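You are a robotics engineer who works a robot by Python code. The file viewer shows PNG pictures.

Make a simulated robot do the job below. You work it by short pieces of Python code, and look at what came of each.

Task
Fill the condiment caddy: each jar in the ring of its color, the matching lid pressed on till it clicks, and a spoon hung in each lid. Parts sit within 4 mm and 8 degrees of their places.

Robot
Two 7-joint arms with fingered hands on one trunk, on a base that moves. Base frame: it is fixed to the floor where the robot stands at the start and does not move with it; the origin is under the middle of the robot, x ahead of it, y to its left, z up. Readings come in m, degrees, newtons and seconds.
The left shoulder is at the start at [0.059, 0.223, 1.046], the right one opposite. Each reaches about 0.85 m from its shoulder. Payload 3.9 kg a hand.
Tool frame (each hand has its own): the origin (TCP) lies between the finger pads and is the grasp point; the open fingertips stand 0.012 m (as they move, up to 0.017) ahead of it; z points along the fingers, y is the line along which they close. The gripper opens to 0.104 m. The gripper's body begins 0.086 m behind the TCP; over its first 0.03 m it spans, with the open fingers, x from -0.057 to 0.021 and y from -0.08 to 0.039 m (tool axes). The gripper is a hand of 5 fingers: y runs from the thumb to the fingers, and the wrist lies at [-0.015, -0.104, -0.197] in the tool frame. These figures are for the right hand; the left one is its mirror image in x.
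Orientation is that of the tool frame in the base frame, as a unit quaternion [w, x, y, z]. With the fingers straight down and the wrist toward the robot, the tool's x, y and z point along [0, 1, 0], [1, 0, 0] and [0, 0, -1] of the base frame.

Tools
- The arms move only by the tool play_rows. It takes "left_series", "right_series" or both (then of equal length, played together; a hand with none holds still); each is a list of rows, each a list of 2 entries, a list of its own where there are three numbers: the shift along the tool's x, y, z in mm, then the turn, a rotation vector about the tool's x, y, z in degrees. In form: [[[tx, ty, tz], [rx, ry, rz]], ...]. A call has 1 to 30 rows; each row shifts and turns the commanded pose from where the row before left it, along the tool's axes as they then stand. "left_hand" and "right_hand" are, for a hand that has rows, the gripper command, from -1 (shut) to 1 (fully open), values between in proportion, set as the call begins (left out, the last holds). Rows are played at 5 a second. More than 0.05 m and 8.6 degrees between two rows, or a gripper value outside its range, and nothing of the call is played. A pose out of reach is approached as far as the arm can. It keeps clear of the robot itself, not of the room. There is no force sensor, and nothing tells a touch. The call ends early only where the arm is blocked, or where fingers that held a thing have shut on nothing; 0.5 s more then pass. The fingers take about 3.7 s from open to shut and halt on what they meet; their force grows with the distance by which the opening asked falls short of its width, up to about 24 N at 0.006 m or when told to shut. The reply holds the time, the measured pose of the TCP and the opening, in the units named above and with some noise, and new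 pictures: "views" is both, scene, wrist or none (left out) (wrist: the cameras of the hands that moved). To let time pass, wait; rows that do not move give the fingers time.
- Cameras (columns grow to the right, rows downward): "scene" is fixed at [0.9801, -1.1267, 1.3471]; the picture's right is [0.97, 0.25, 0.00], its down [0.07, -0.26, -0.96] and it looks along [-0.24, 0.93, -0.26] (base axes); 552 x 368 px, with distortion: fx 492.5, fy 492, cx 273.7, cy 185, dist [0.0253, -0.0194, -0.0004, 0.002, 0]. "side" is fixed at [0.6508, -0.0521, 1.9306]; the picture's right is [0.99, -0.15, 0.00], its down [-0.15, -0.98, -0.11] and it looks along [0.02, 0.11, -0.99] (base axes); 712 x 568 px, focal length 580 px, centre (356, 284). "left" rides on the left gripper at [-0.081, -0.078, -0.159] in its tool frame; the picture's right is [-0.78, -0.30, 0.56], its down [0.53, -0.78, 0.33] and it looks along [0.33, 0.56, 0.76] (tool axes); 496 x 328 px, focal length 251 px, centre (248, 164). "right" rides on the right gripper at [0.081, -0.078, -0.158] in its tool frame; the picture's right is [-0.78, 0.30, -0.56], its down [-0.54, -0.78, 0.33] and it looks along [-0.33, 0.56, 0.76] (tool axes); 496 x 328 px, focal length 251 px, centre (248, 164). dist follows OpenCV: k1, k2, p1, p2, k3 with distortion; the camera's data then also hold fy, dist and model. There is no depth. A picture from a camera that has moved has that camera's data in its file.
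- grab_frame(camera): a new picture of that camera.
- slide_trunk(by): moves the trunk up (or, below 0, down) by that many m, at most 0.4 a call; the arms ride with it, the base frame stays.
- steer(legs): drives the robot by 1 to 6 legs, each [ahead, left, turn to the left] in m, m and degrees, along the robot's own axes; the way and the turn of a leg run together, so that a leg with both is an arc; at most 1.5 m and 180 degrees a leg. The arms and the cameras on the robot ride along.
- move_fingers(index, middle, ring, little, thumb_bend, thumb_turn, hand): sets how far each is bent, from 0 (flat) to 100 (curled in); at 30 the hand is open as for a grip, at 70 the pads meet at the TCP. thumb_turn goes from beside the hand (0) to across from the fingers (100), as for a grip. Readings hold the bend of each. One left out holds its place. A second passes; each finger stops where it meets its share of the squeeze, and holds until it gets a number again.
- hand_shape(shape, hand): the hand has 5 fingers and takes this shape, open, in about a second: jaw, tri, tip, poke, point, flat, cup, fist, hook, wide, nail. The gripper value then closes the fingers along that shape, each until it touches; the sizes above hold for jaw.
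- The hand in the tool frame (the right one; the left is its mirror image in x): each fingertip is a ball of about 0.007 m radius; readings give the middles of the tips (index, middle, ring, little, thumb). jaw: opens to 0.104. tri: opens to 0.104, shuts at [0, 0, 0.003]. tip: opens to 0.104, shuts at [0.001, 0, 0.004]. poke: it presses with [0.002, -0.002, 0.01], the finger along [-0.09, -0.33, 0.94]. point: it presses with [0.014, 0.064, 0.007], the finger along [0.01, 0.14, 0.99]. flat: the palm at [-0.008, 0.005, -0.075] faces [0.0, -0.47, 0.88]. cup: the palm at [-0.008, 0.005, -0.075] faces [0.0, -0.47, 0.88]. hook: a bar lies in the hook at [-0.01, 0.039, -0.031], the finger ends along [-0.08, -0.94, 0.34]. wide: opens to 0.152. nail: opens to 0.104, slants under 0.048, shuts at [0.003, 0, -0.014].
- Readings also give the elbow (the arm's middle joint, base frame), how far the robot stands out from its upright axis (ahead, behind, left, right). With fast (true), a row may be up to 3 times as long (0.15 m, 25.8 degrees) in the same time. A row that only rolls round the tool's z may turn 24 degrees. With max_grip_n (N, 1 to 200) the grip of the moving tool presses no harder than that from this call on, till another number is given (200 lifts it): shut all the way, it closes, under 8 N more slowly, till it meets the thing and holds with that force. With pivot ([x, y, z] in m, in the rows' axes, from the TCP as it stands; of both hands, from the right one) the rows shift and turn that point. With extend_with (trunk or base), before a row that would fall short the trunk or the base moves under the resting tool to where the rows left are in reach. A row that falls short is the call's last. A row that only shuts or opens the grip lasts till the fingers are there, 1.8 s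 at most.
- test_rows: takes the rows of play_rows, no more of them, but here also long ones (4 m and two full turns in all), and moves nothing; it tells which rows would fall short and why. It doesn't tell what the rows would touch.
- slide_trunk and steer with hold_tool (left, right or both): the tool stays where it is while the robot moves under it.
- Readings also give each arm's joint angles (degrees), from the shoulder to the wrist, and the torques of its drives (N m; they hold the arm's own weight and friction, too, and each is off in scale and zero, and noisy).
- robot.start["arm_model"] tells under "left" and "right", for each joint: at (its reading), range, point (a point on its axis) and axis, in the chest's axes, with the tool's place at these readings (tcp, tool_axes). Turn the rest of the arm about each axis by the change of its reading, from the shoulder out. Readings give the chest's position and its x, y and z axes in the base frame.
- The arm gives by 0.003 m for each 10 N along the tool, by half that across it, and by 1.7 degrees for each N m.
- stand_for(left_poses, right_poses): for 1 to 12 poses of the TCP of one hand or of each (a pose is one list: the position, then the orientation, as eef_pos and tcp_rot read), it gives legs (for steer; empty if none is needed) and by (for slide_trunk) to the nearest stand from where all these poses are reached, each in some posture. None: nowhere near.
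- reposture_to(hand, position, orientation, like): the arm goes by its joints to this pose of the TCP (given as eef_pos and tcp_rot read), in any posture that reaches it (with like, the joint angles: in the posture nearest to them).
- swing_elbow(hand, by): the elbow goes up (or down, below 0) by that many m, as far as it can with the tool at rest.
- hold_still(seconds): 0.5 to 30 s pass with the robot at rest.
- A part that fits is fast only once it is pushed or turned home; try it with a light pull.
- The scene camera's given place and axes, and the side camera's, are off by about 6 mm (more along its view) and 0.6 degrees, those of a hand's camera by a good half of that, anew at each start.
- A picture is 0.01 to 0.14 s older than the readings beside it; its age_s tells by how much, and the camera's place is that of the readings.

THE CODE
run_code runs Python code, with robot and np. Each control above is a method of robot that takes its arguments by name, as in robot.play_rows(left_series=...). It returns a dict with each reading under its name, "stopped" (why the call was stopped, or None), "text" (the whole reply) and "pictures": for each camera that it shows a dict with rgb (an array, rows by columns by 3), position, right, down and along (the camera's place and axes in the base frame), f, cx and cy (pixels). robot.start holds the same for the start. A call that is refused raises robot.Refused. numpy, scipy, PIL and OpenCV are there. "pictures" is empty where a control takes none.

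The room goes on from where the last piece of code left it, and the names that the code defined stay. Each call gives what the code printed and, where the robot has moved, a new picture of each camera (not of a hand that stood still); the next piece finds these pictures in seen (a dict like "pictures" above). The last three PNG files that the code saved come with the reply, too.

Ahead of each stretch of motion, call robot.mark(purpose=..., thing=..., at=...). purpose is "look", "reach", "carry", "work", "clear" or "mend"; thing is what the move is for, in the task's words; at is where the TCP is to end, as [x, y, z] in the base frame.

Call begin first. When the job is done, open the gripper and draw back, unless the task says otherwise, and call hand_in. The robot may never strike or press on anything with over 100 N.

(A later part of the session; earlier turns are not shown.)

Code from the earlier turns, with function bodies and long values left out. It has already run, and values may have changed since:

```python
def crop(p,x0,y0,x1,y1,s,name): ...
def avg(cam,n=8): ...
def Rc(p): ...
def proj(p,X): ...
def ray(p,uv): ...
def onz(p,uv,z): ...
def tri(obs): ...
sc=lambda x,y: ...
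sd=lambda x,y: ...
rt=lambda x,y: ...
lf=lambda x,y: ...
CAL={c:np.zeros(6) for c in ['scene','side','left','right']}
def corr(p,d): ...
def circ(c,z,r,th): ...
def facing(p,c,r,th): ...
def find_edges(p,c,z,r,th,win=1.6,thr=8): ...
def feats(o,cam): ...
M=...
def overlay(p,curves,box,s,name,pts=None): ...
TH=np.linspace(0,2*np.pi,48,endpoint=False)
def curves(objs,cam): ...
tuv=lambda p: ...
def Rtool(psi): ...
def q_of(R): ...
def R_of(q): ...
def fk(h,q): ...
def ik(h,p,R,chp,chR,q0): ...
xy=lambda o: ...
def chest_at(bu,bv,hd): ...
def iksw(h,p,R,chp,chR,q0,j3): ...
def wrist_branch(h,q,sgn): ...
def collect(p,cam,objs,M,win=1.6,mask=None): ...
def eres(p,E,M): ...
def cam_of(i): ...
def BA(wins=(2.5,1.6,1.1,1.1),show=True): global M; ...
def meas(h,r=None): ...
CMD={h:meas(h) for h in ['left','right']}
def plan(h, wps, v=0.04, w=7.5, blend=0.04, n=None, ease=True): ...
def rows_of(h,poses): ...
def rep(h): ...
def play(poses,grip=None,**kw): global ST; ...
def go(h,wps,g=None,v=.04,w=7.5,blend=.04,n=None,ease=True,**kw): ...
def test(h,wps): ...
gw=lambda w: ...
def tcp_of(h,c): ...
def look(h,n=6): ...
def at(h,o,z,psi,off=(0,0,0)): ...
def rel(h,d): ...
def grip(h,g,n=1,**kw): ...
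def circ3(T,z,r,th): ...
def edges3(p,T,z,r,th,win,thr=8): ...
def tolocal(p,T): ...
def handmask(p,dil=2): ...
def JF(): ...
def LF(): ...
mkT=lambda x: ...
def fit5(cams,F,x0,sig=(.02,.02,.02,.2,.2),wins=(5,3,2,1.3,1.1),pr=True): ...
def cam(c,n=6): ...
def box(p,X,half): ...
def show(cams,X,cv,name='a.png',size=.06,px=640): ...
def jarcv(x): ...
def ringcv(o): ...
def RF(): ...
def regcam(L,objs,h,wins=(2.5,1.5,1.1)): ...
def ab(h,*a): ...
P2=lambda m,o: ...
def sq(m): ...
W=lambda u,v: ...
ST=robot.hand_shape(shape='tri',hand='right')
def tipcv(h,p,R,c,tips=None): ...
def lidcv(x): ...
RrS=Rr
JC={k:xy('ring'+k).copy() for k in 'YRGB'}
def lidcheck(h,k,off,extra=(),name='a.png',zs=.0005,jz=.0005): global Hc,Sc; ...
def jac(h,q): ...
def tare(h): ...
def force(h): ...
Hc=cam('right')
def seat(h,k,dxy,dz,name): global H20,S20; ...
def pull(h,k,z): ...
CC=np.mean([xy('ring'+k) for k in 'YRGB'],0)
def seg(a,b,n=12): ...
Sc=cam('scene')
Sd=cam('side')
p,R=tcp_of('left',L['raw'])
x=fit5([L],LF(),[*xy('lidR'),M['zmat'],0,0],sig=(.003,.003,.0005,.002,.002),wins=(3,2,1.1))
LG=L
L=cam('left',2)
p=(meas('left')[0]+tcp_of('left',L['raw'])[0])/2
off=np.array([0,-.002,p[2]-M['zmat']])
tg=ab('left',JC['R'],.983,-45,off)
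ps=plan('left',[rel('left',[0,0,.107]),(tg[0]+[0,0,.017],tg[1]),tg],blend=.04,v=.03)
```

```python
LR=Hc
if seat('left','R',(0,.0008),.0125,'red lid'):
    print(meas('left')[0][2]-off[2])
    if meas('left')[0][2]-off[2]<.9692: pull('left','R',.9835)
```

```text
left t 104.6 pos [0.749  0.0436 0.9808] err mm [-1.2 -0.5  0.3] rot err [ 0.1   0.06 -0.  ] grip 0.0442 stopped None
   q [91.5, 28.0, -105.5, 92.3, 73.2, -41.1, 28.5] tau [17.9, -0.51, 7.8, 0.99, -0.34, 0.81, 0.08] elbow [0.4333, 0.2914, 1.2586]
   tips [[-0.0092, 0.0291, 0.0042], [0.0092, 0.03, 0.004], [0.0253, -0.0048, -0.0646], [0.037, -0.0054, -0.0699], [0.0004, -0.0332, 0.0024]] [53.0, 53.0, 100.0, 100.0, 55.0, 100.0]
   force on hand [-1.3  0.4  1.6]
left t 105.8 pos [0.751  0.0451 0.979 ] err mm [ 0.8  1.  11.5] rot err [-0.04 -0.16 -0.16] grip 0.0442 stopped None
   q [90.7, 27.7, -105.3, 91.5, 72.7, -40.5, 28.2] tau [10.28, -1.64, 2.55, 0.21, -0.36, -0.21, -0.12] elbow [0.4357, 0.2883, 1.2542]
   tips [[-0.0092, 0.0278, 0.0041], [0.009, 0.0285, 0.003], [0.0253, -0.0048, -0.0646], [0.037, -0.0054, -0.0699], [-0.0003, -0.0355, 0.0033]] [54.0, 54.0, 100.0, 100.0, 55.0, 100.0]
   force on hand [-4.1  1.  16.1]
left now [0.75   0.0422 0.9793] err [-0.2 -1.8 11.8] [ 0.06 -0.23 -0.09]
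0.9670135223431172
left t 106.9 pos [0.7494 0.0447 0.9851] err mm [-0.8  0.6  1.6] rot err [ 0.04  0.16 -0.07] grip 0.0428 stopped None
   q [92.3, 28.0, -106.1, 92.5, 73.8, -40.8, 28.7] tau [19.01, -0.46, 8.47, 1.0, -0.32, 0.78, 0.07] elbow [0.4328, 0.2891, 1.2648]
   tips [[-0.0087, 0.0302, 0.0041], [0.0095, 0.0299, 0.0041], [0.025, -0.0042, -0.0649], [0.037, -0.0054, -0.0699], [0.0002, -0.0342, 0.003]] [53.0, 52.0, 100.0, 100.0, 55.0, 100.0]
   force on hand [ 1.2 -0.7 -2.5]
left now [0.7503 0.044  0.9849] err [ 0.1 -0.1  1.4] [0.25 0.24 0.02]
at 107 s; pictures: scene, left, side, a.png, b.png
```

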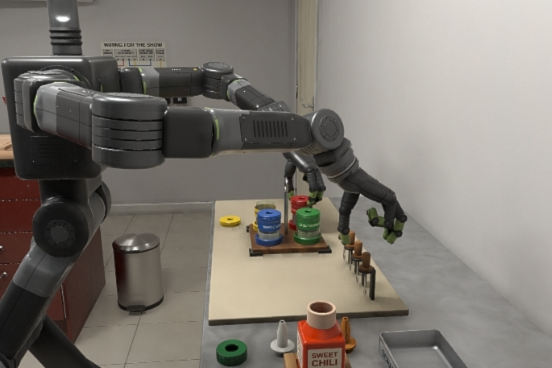

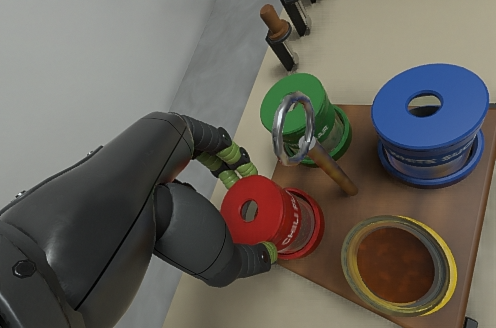

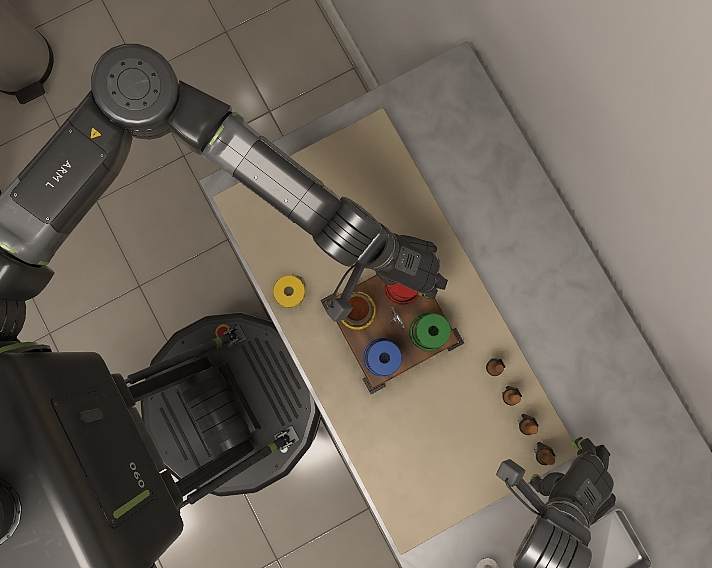

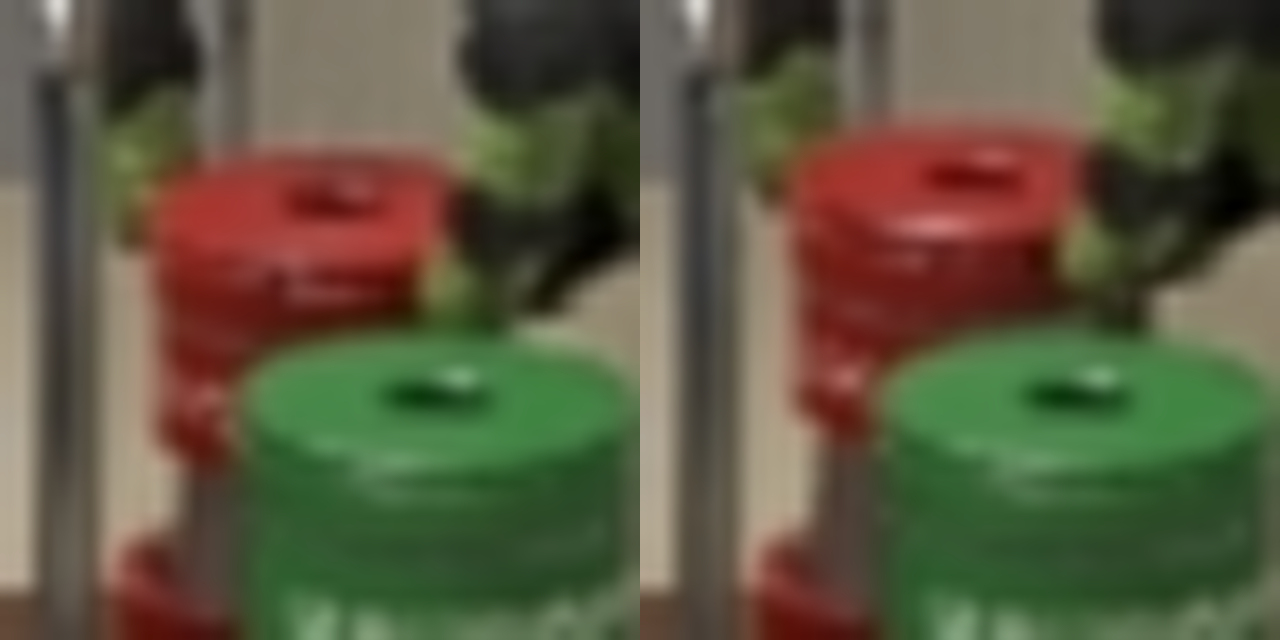

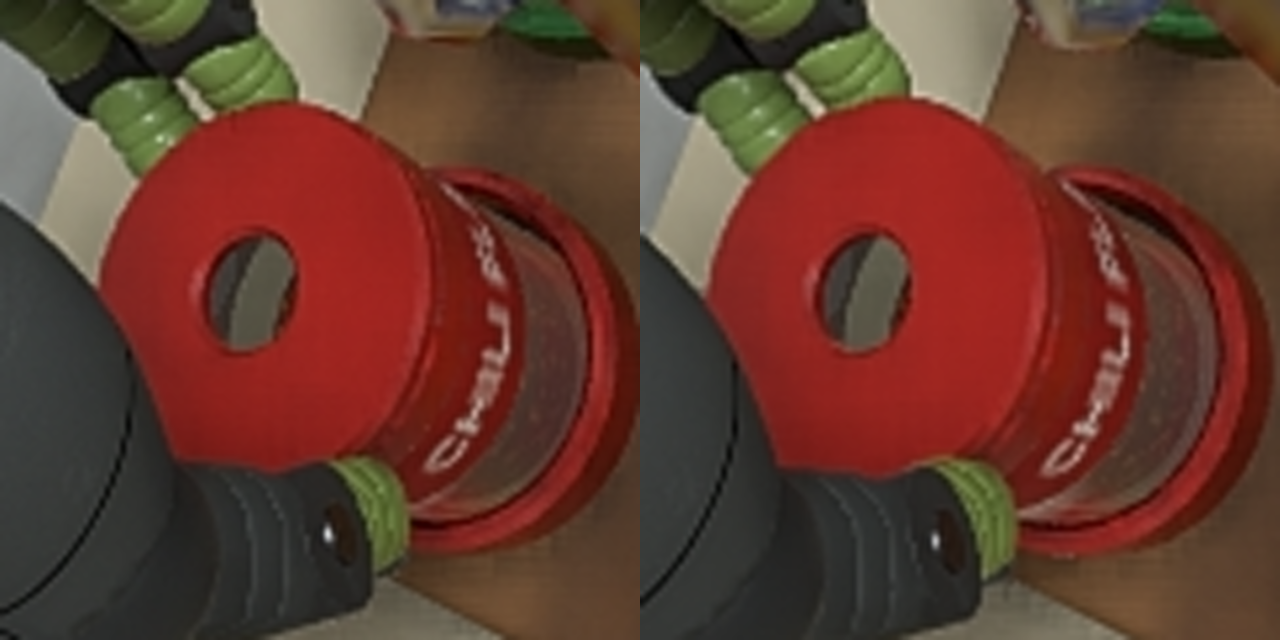

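```python
p0,R=CMD['left']
go('left',[([p0[0]-.0003,p0[1]-.0008,.9775],R)],n=2,ease=False)
wp=[rel('left',[0,0,.036]),at('left',W(-.01,.11),1.012,-30),at('left','lidY',1.0,0,(0,-.002,0)),ab('left','lidY',.925,0,(0,-.002,0))]
ps=plan('left',wp,blend=.02,v=.034)
print([(tuv(p).round(3).tolist(),float(p[2].round(3))) for p,R in ps])
r=test('left',ps+[ab('left','lidY',.9068,0,(0,-.002,0))]);assert 'every row is in reach' in r['text']
robot.mark(purpose="clear",thing="red lid",at=wp[0][0].tolist())
grip('left',gw(.07))
robot.mark(purpose="reach",thing="yellow lid",at=at('left','lidY',.9068,0)[0].tolist())
play({'left':ps})
```

```text
left t 107.5 pos [0.7484 0.0434 0.9811] err mm [-1.5  0.1  3.6] rot err [ 0.19  0.12 -0.  ] grip 0.0428 stopped None
   q [91.8, 27.9, -106.2, 92.4, 73.0, -40.5, 29.1] tau [17.31, -1.11, 7.76, 1.3, -0.37, 0.85, 0.09] elbow [0.435, 0.2903, 1.2612]
   tips [[-0.0094, 0.0296, 0.0045], [0.0078, 0.0298, 0.0043], [0.025, -0.0042, -0.0649], [0.037, -0.0054, -0.0699], [0.0002, -0.0342, 0.003]] [53.0, 53.0, 100.0, 100.0, 55.0, 100.0]
[([0.048, 0.045], 0.989), ([0.043, 0.051], 1.011), ([0.023, 0.074], 1.013), ([0.002, 0.097], 1.012), ([-0.024, 0.113], 1.011), ([-0.052, 0.118], 1.008), ([-0.08, 0.124], 1.005), ([-0.108, 0.13], 1.002), ([-0.132, 0.135], 0.99), ([-0.132, 0.135], 0.959), ([-0.132, 0.135], 0.935), ([-0.132, 0.135], 0.923)]
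every row is in reach
left fingertips at the last pose, as now bent (base frame): [[0.579, 0.068, 0.903], [0.574, 0.084, 0.903], [0.536, 0.088, 0.972], [0.53, 0.099, 0.977], [0.517, 0.055, 0.904]]
left t 109.0 pos [0.7481 0.0433 0.9806] err mm [-1.8  0.   3.1] rot err [ 0.19  0.12 -0.  ] grip 0.0715 stopped None
   q [91.7, 27.8, -106.3, 92.4, 73.0, -40.5, 29.1] tau [18.32, -1.2, 7.94, 0.91, -0.29, 0.79, 0.04] elbow [0.438, 0.2896, 1.2581]
   tips [[-0.0088, 0.0427, 0.0036], [0.0075, 0.0418, 0.0041], [0.0246, -0.0072, -0.0575], [0.0372, -0.0076, -0.0629], [0.0008, -0.0435, 0.0034]] [43.0, 43.0, 96.0, 97.0, 42.0, 99.0]
left t 111.9 pos [0.5478 0.0678 0.9264] err mm [-2.3  1.8  3.4] rot err [ 0.23  0.12 -0.21] grip 0.0714 stopped None
   q [82.4, 38.6, -114.3, 135.6, 28.0, -84.7, 108.2] tau [12.5, -0.21, 5.72, 3.04, -0.85, -0.01, 0.01] elbow [0.3807, 0.3285, 1.2135]
   tips [[-0.0088, 0.0427, 0.0036], [0.0075, 0.0418, 0.0041], [0.0252, -0.0071, -0.0557], [0.0375, -0.0082, -0.0619], [0.0001, -0.0429, 0.0038]] [43.0, 43.0, 95.0, 96.0, 42.0, 99.0]
at 112 s; pictures: scene, left, side
```

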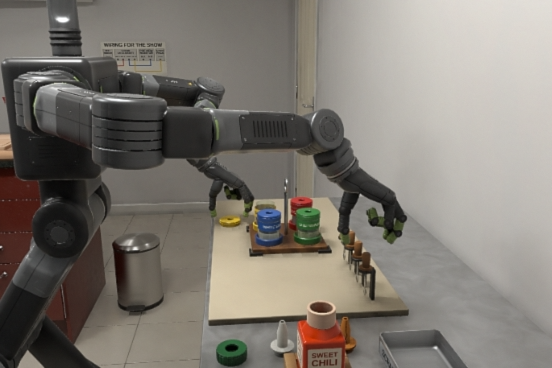

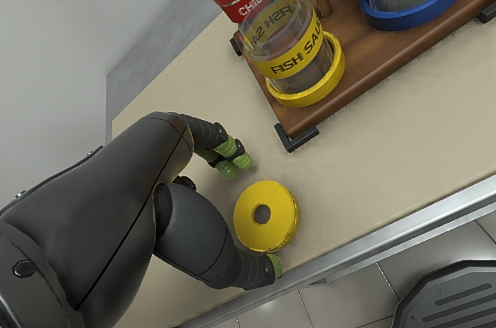

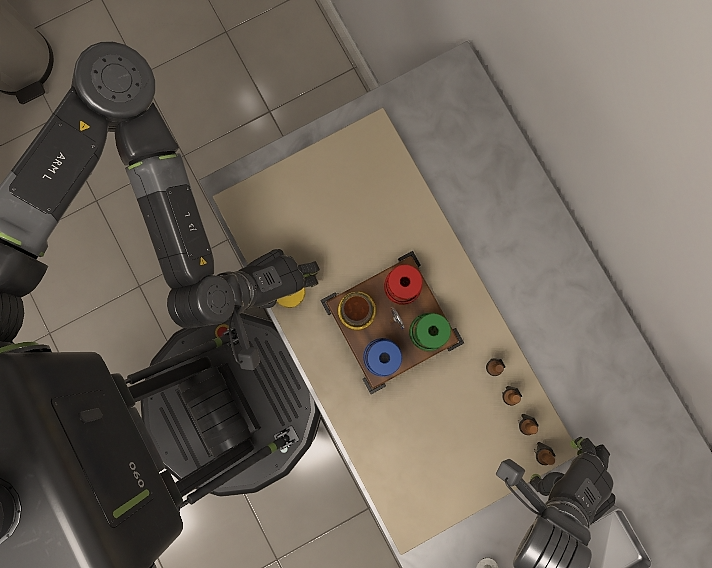

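```python
L=cam('left');Sc=cam('scene');Sd=cam('side')
p,R=tcp_of('left',L['raw'])
x=fit5([L],LF(),[*xy('lidY'),M['zmat'],0,0],sig=(.003,.003,.0005,.002,.002),wins=(3,2,1.1));print(xy('lidY'),'in tool',R.T@(x[:3]-p))
cv=[]
for k in 'RGB':
    xb=fit5([Sd,Sc],[LF()[0],LF()[2],LF()[3]],[*JC[k],.969,0,0],sig=(.003,.003,.003,.002,.002),wins=(3,2,1.1));print(k,xb[:2]-xy('ring'+k));cv+=lidcv(xb)
show([Sd,Sc],np.r_[CC,.96],[],'b.png',size=.1)
```

```text
left now [0.5485 0.065  0.9255] err [-1.6 -1.   2.5] [ 0.11  0.13 -0.17]
fit [0.5482 0.0642 0.8959] tilt [ 0. -0.] sd [0.1 0.2 0.4] [0.1 0.1] n 135 med 0.21
[0.547  0.0646] in tool [-0.0008 -0.0006  0.0296]
fit [0.7463 0.0433 0.9699] tilt [0. 0.] sd [0.3 0.3 0.5] [0.1 0.1] n 92 med 0.15
R [-0.0014  0.0004]
fit [ 0.7794 -0.0435  0.9702] tilt [0. 0.] sd [0.3 0.3 0.4] [0.1 0.1] n 94 med 0.18
G [0.0005 0.    ]
fit [ 0.6932 -0.0747  0.97  ] tilt [0. 0.] sd [0.3 0.3 0.5] [0.1 0.1] n 100 med 0.29
B [ 0.0007 -0.    ]
at 112 s; pictures: b.png
```

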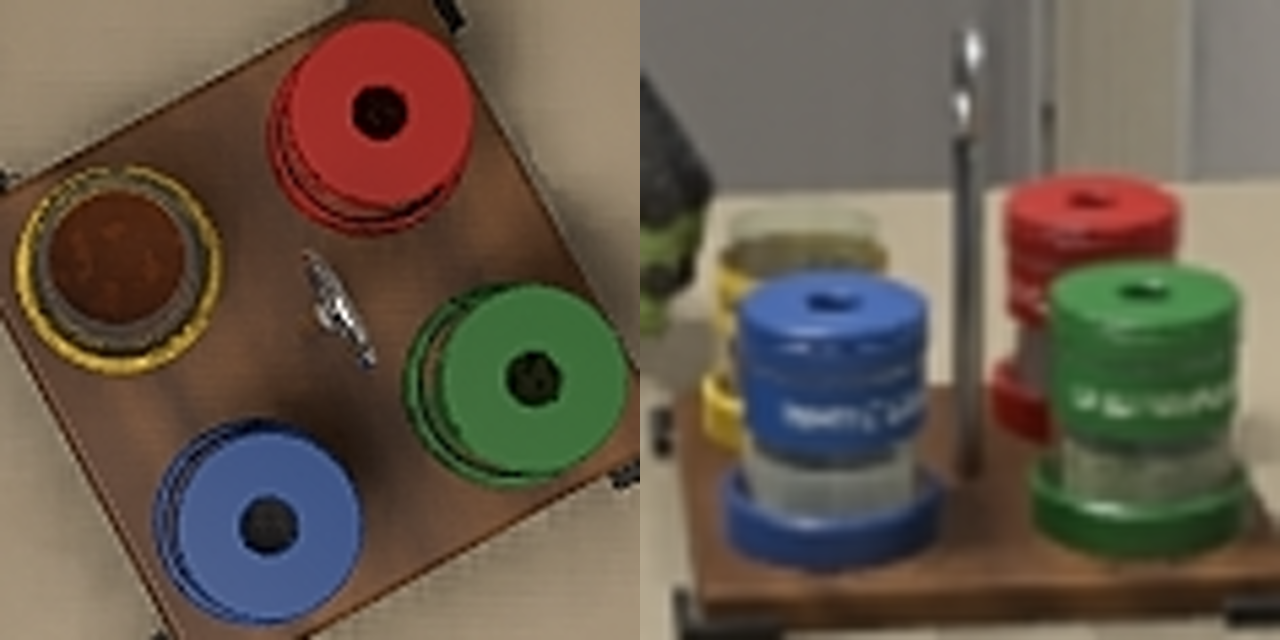

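```python
JC['R']=np.array([.7463,.0433]);JC['G']=np.array([.7794,-.0435])
go('left',[rel('left',[.0003,-.0003,-.0183])],v=.012)
grip('left',-1,max_grip_n=24)
L=cam('left',2);p=(meas('left')[0]+tcp_of('left',L['raw'])[0])/2
off=np.array([0,-.0015,p[2]-M['zmat']]);print(off)
assert ST['left_grip_width']>.04 and off[2]<.0145
tg=ab('left',JC['Y'],.983,22,off)
ps=plan('left',[rel('left',[0,0,.107]),(tg[0]+[0,0,.017],tg[1]),tg],blend=.04,v=.03)
r=test('left',ps+[(tg[0]+[0,0,-.03],tg[1])]);assert 'every row is in reach' in r['text']
robot.mark(purpose="carry",thing="yellow lid",at=at('left',JC['Y'],.969,22,off)[0].tolist())
play({'left':ps})
```

```text
left t 112.7 pos [0.5495 0.0653 0.907 ] err mm [-0.9 -0.4  2.3] rot err [ 0.16  0.03 -0.21] grip 0.0714 stopped None
   q [79.8, 38.0, -115.3, 133.4, 25.0, -83.6, 108.5] tau [12.59, -0.9, 5.6, 3.37, -0.87, -0.22, 0.08] elbow [0.3835, 0.3264, 1.2002]
   tips [[-0.0088, 0.0427, 0.0036], [0.0075, 0.0418, 0.0041], [0.0252, -0.0071, -0.0557], [0.0375, -0.0082, -0.0619], [0.0001, -0.0429, 0.0038]] [43.0, 43.0, 95.0, 96.0, 42.0, 99.0]
left t 114.6 pos [0.5494 0.0652 0.9072] err mm [-1.  -0.5  2.5] rot err [ 0.23  0.12 -0.21] grip 0.0443 stopped None
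   q [79.9, 38.0, -115.3, 133.4, 25.0, -83.6, 108.5] tau [13.06, -0.62, 5.8, 3.47, -0.74, -0.09, 0.03] elbow [0.3858, 0.3288, 1.2023]
   tips [[-0.0078, 0.0294, 0.0036], [0.0096, 0.0301, 0.0044], [0.0249, -0.0075, -0.0598], [0.0354, -0.0083, -0.0656], [-0.001, -0.0344, 0.0026]] [54.0, 53.0, 98.0, 99.0, 55.0, 100.0]
left now [0.5497 0.065  0.9056] err [-0.7 -0.7  0.9] [ 0.08  0.2  -0.21]
[ 0.     -0.0015  0.011 ]
every row is in reach
left fingertips at the last pose, as now bent (base frame): [[0.689, 0.027, 0.96], [0.678, 0.041, 0.96], [0.64, 0.027, 1.025], [0.632, 0.035, 1.03], [0.638, -0.01, 0.961]]
left t 117.1 pos [0.6641 0.015  0.9944] err mm [0.5 1.6 2.4] rot err [ 0.2   0.16 -0.01] grip 0.0423 stopped None
   q [88.4, 16.4, -100.1, 110.5, 51.8, -97.9, 116.8] tau [15.81, -0.82, 7.02, 1.32, -0.84, -0.12, 0.01] elbow [0.4769, 0.2391, 1.2431]
   tips [[-0.0102, 0.027, 0.0032], [0.0096, 0.0301, 0.0044], [0.0245, -0.0045, -0.0655], [0.0369, -0.0061, -0.0706], [0.0007, -0.0336, 0.003]] [54.0, 53.0, 100.0, 100.0, 55.0, 100.0]
at 117 s; pictures: scene, left, side
```

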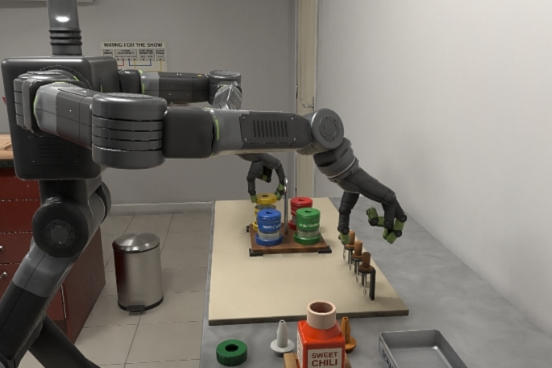

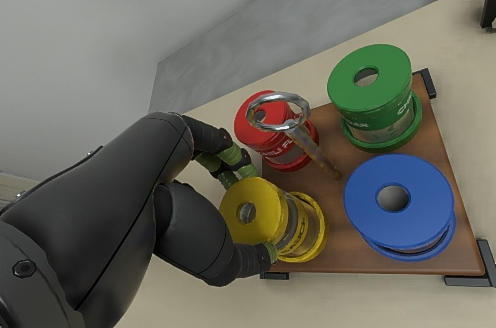

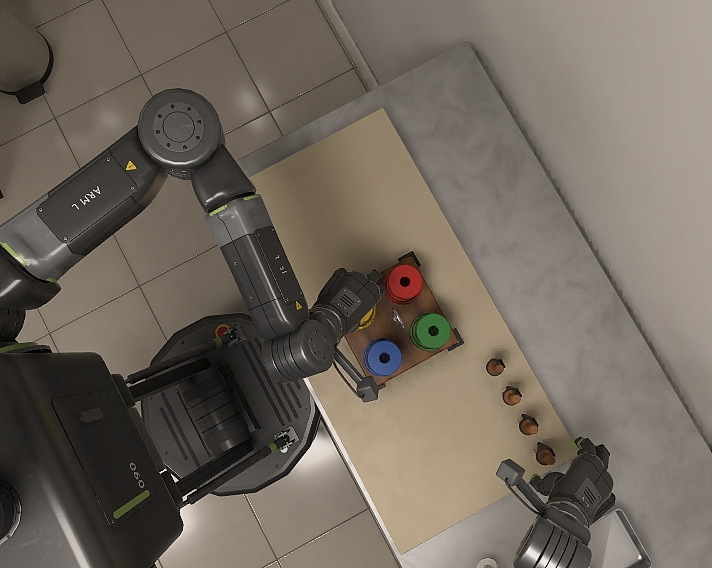

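```python
xl,xj=lidcheck('left','Y',off)
```

```text
left now [0.6632 0.014  0.9935] err [-0.4  0.6  1.5] [0.23 0.23 0.02]
fit [0.6609 0.0142 0.9826] tilt [-0.  -0.3] sd [0.2 0.4 0.5] [0.7 1.3] n 75 med 0.17
  lid in tool [ 0.0016 -0.0016  0.011 ]
fit [0.6608 0.0139 0.983 ] tilt [-0.1 -0.3] sd [0.2 0.3 0.4] [0.6 1.1] n 115 med 0.15
fit [0.6613 0.0122 0.9117] tilt [-0.  0.] sd [0.2 0.2 0.5] [0.1 0.1] n 61 med 0.19
fit [0.6613 0.0121 0.912 ] tilt [-0. -0.] sd [0.2 0.2 0.4] [0.1 0.1] n 88 med 0.18
  lid-jar mm [-0.4  2.  70.9] [-0.5  1.8 71. ] jar-ring [0.  0.5] [-0.   0.4]
at 117 s; pictures: a.png, b.png
```

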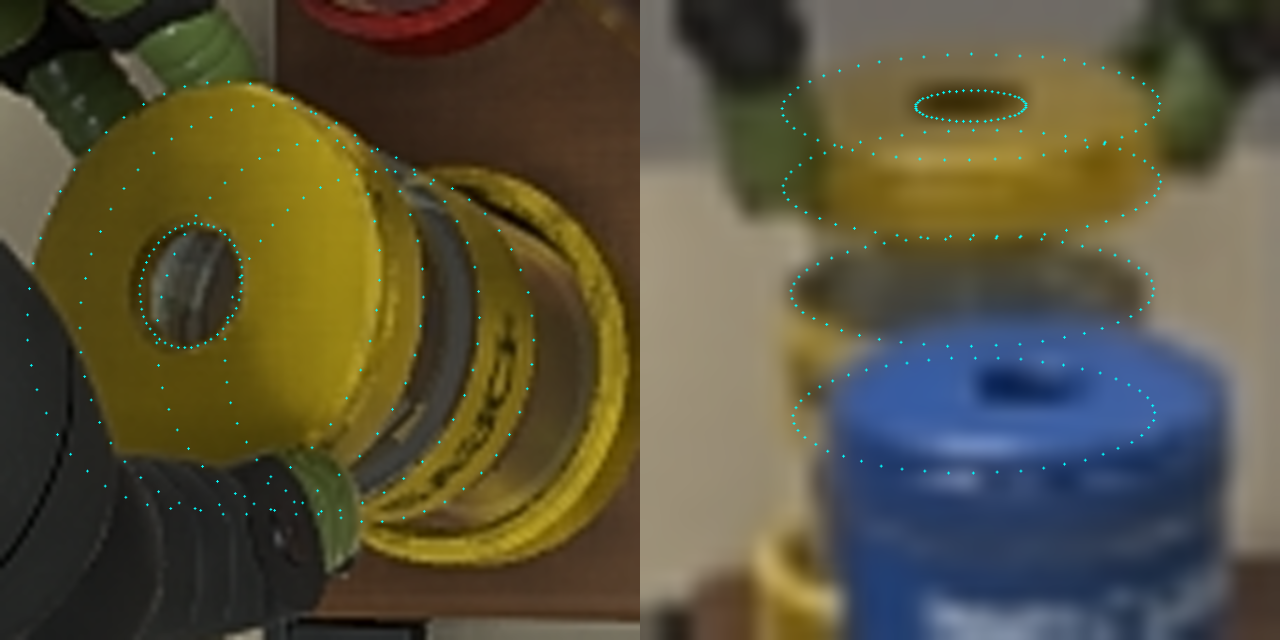

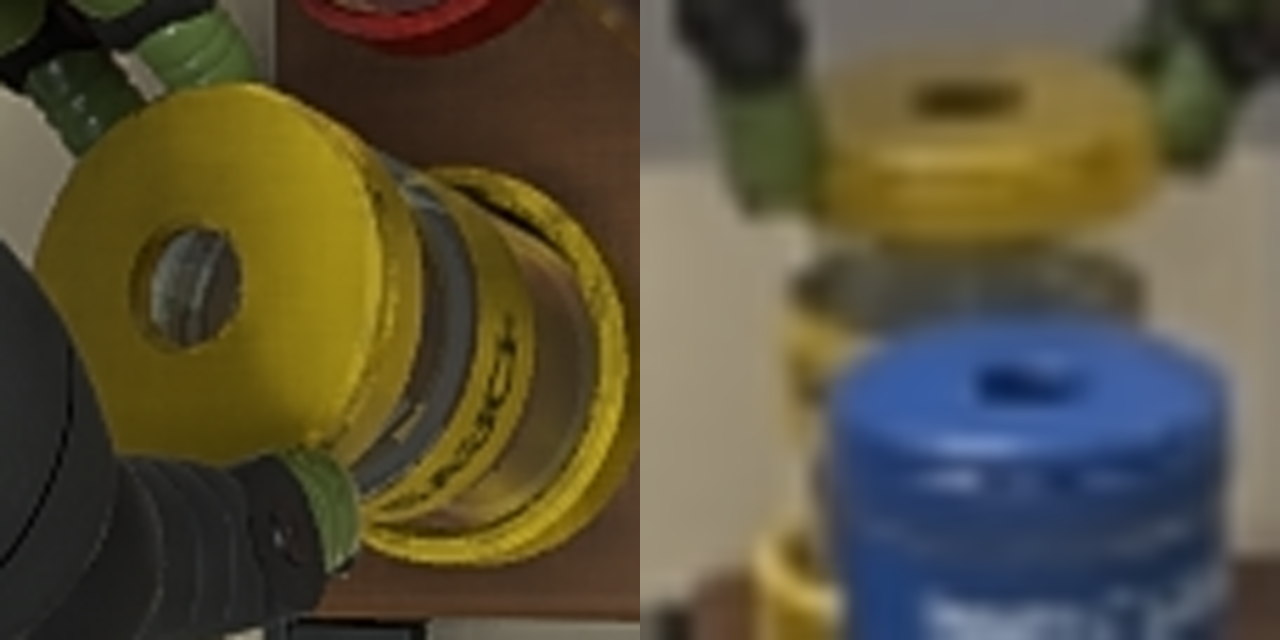

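```python
h='left';tare(h)
go(h,[rel(h,[.0009,-.0011,-.003]),rel(h,[.0009,-.0011,-.012])],v=.005,blend=.002)
F=force(h)
if F[2]<5:
    robot.mark(purpose="work",thing="yellow lid",at=rel(h,[0,0,-.002])[0].tolist());tare(h)
    go(h,[rel(h,[0,0,-.013])],n=4,ease=False)
    force(h);H20=cam(h,3);S20=cam('scene',3)
    show([H20,S20],np.r_[JC['Y'],.962],[],'a.png',size=.05)
    print(meas('left')[0][2]-off[2])
    if meas('left')[0][2]-off[2]<.9695: pull('left','Y',.983)
```

```text
left t 118.6 pos [0.6643 0.0134 0.9822] err mm [-0.2  1.1  2.2] rot err [ 0.35  0.22 -0.05] grip 0.042 stopped None
   q [88.4, 15.8, -102.0, 110.0, 51.3, -96.6, 118.0] tau [15.6, -0.71, 6.92, 1.28, -0.64, -0.24, 0.03] elbow [0.4788, 0.2352, 1.2424]
   tips [[-0.0085, 0.0261, 0.004], [0.0092, 0.0298, 0.0035], [0.025, -0.0043, -0.0662], [0.0369, -0.0061, -0.0706], [0.0009, -0.0339, 0.0028]] [54.0, 53.0, 100.0, 100.0, 55.0, 100.0]
   force on hand [ 0.8 -0.3  0.1]
left t 119.7 pos [0.6648 0.0119 0.9785] err mm [ 0.3 -0.4 11.5] rot err [ 0.27 -0.24 -0.16] grip 0.0428 stopped None
   q [87.7, 15.7, -102.2, 109.5, 50.3, -96.2, 118.0] tau [7.58, -1.79, 1.65, 1.16, 0.95, 0.88, -0.07] elbow [0.4791, 0.2368, 1.2341]
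   tips [[-0.0085, 0.0261, 0.004], [0.0093, 0.0285, 0.0033], [0.025, -0.0043, -0.0662], [0.0369, -0.0061, -0.0706], [0.0009, -0.0339, 0.0028]] [55.0, 53.0, 100.0, 100.0, 55.0, 100.0]
   force on hand [-1.6  1.6 18.9]
left now [0.664  0.0128 0.9785] err [-0.4  0.5 11.5] [ 0.17 -0.22 -0.03]
0.9674964792514688
left t 120.8 pos [0.6636 0.0123 0.9843] err mm [-0.9 -0.   1.3] rot err [ 0.2   0.16 -0.05] grip 0.0428 stopped None
   q [88.3, 15.9, -101.3, 110.3, 51.4, -97.2, 117.8] tau [16.59, -1.04, 7.31, 1.29, -0.91, -0.23, 0.04] elbow [0.4785, 0.2336, 1.2388]
   tips [[-0.0085, 0.0261, 0.004], [0.0093, 0.0289, 0.0044], [0.025, -0.0043, -0.0662], [0.0369, -0.0061, -0.0706], [-0.0007, -0.0341, 0.0039]] [55.0, 53.0, 100.0, 100.0, 55.0, 100.0]
   force on hand [-0.5  0.2 -1.6]
left now [0.6653 0.0127 0.9861] err [0.8 0.3 3.1] [ 0.2   0.22 -0.05]
at 122 s; pictures: scene, left, side, a.png, b.png
```

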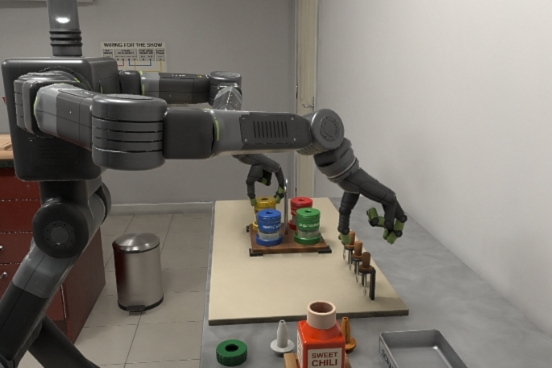

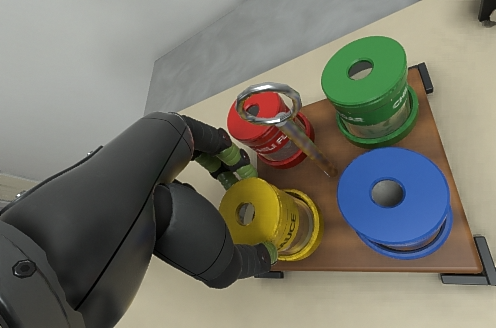

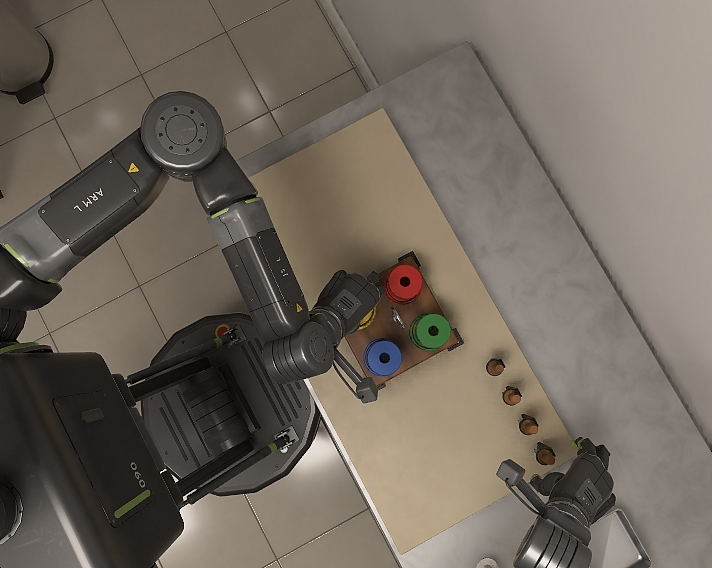

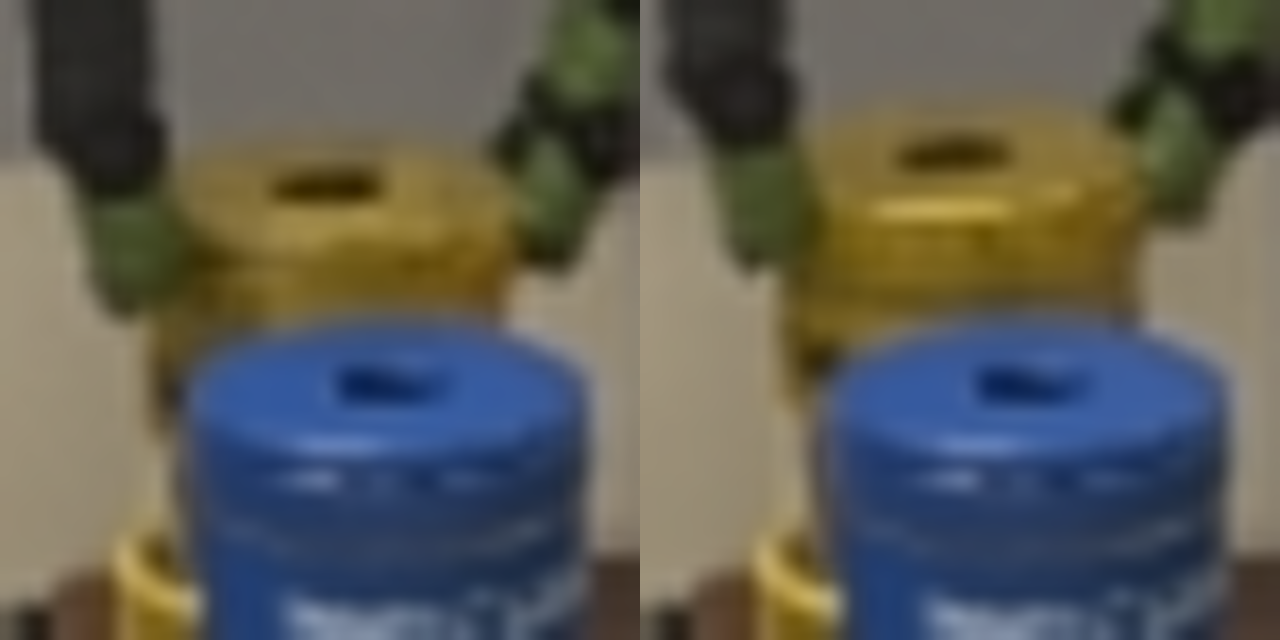

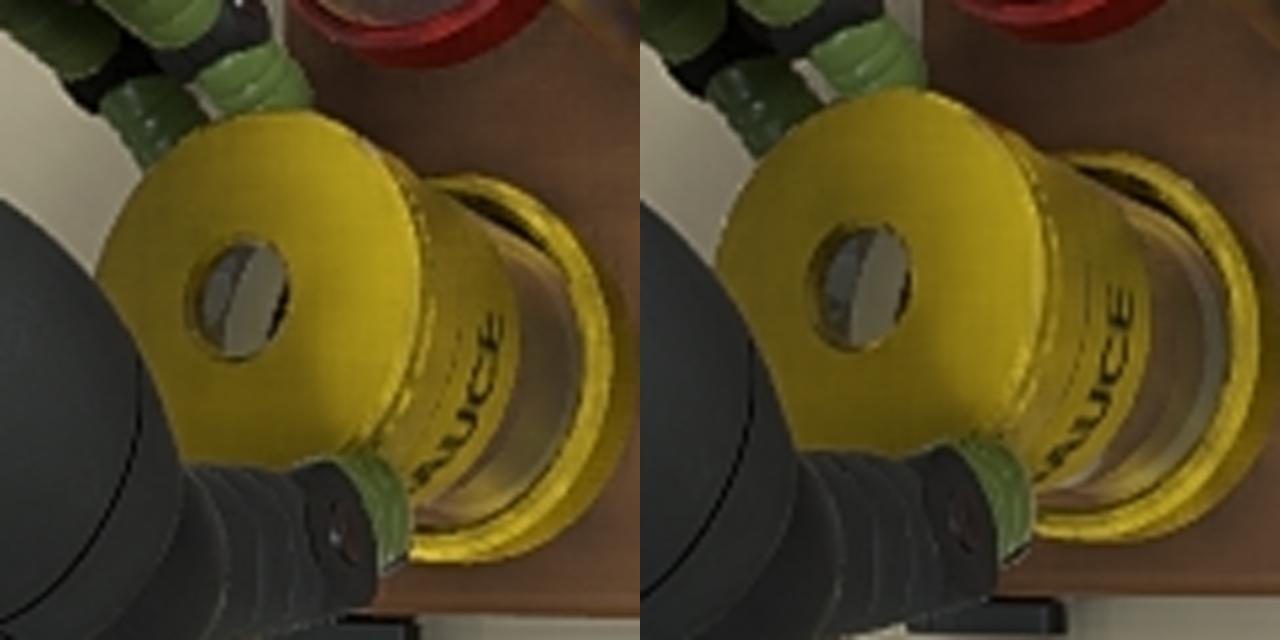

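```python
p0,R=CMD['left']
go('left',[([p0[0]+.0004,p0[1]+.0003,.977],R)],n=2,ease=False)
wp=[rel('left',[0,0,.036]),at('left',W(-.065,.13),1.035,0),at('left',W(-.09,.28),1.07,-65)]
ps=plan('left',wp,blend=.022,v=.04,w=8.2)
r=test('left',ps);assert 'every row is in reach' in r['text']
robot.mark(purpose="clear",thing="yellow lid",at=wp[-1][0].tolist())
grip('left',gw(.068))
play({'left':ps})
```

```text
left t 122.5 pos [0.6629 0.0116 0.9795] err mm [-2.  -1.   2.5] rot err [ 0.26  0.01 -0.05] grip 0.0426 stopped None
   q [87.8, 15.9, -101.6, 110.2, 50.7, -97.0, 118.0] tau [14.62, -0.72, 5.96, 1.89, -0.13, -0.23, -0.05] elbow [0.4763, 0.242, 1.2366]
   tips [[-0.0085, 0.0261, 0.004], [0.0098, 0.0292, 0.0037], [0.025, -0.0043, -0.0662], [0.0369, -0.0061, -0.0706], [0.0002, -0.0346, 0.004]] [55.0, 53.0, 100.0, 100.0, 55.0, 100.0]
every row is in reach
left fingertips at the last pose, as now bent (base frame): [[0.551, 0.191, 1.069], [0.566, 0.203, 1.069], [0.553, 0.237, 1.139], [0.56, 0.247, 1.144], [0.514, 0.241, 1.07]]
left t 124.2 pos [0.6631 0.0132 0.9798] err mm [-1.8  0.6  2.8] rot err [ 0.2   0.16 -0.05] grip 0.0671 stopped None
   q [87.6, 16.0, -101.8, 110.3, 50.6, -96.9, 118.0] tau [16.37, -1.53, 7.05, 1.61, -0.73, -0.22, 0.06] elbow [0.4779, 0.2368, 1.2376]
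   tips [[-0.0087, 0.0412, 0.0044], [0.009, 0.0415, 0.0039], [0.0257, -0.006, -0.0571], [0.0373, -0.0075, -0.0622], [-0.0001, -0.0428, 0.0028]] [44.0, 44.0, 96.0, 97.0, 44.0, 99.0]
left t 127.6 pos [0.5387 0.217  1.0715] err mm [-1.1  0.6  1.5] rot err [-0.21 -0.09 -0.23] grip 0.067 stopped None
   q [100.5, 76.3, -98.9, 116.6, 110.8, -56.8, -30.7] tau [10.52, -3.04, 7.34, 0.72, 0.18, 0.68, 0.09] elbow [0.1837, 0.3852, 1.2686]
   tips [[-0.0087, 0.0412, 0.0044], [0.009, 0.0415, 0.0039], [0.0253, -0.0081, -0.056], [0.0364, -0.0079, -0.0625], [-0.0001, -0.0428, 0.0028]] [44.0, 44.0, 95.0, 96.0, 44.0, 99.0]
at 128 s; pictures: scene, left, side
```

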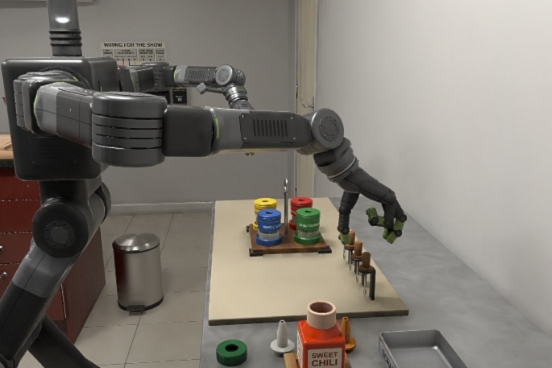

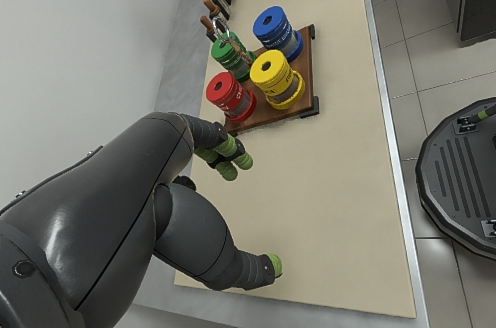

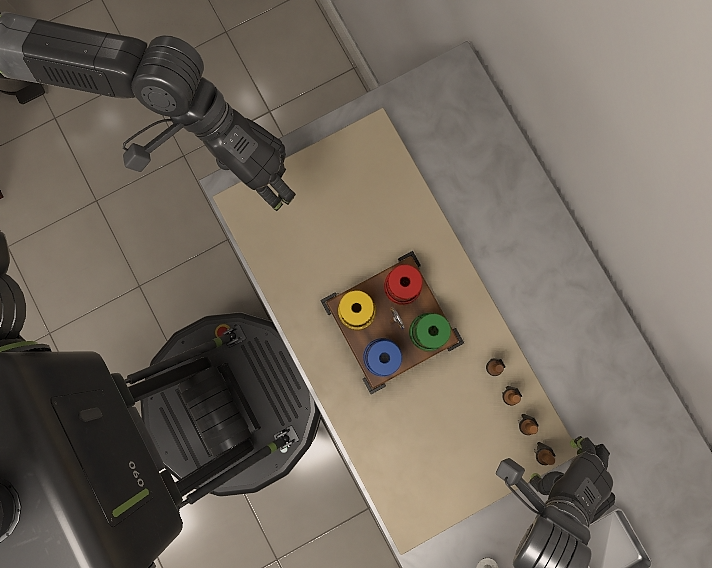

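```python
L=cam('left');Sc=cam('scene');Sd=cam('side');Rr=cam('right');BG=dict(left=L,scene=Sc,side=Sd)
for k in 'YRGB':
    xb=fit5([Sd,Sc],[LF()[0],LF()[2],LF()[3]],[*JC[k],.969,0,0],sig=(.003,.003,.003,.002,.002),wins=(3,2,1.1));print(k,xb[:2]-xy('ring'+k));JC[k]=xb[:2]
SP=dict(top=.9875,hr=.0075,c1=.955,c0=.951,cr=.0135,tip=.903,br=.0065)
def spcv(x):
    T=mkT(x);t=SP['top'];th=TH[::2]
    return [circ3(T,z-t,r,th) for z,r in [(t,SP['hr']-.002),(t-.003,SP['hr']),(SP['c1'],SP['hr']),(SP['c1'],SP['cr']),(SP['c0'],SP['cr'])]]+[T[0]+np.outer(np.linspace(SP['c0'],SP['tip'],13)-t,T[1][:,2])]
cv=sum([spcv(np.r_[xy('sp%d'%i),SP['top'],0,0]) for i in (1,2,3,4)],[])
c1=corr(RrS['raw'],CAL['right']);c2=corr(LG['raw'],CAL['left']);c3=cam_of(10)
X=np.r_[xy('sp1'),.945]
show([c1,c2],X,cv,'a.png',size=.045,px=700);show([c3,Sc],np.r_[xy('sp3'),.945],cv,'b.png',size=.07,px=700)
overlay(Rr,cv,(0,60,290,290),5,'c.png');
```

```text
left now [0.5378 0.2163 1.0718] err [-2.  -0.1  1.8] [-0.28  0.   -0.19]
right now [ 0.9318 -0.2714  1.017 ] err [ 1.5  0.5 -1. ] [-0.05 -0.03  0.11]
fit [0.6606 0.0127 0.9703] tilt [0. 0.] sd [0.3 0.3 0.5] [0.1 0.1] n 93 med 0.19
Y [-0.0007  0.0009]
fit [0.7463 0.0432 0.97  ] tilt [0. 0.] sd [0.3 0.3 0.5] [0.1 0.1] n 92 med 0.18
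R [-0.0015  0.0003]
fit [ 0.7794 -0.0436  0.9702] tilt [0. 0.] sd [0.3 0.3 0.4] [0.1 0.1] n 94 med 0.17
G [ 0.0005 -0.    ]
fit [ 0.6932 -0.0749  0.9701] tilt [0. 0.] sd [0.3 0.3 0.5] [0.1 0.1] n 98 med 0.31
B [ 0.0008 -0.0002]
at 128 s; pictures: a.png, b.png, c.png
```

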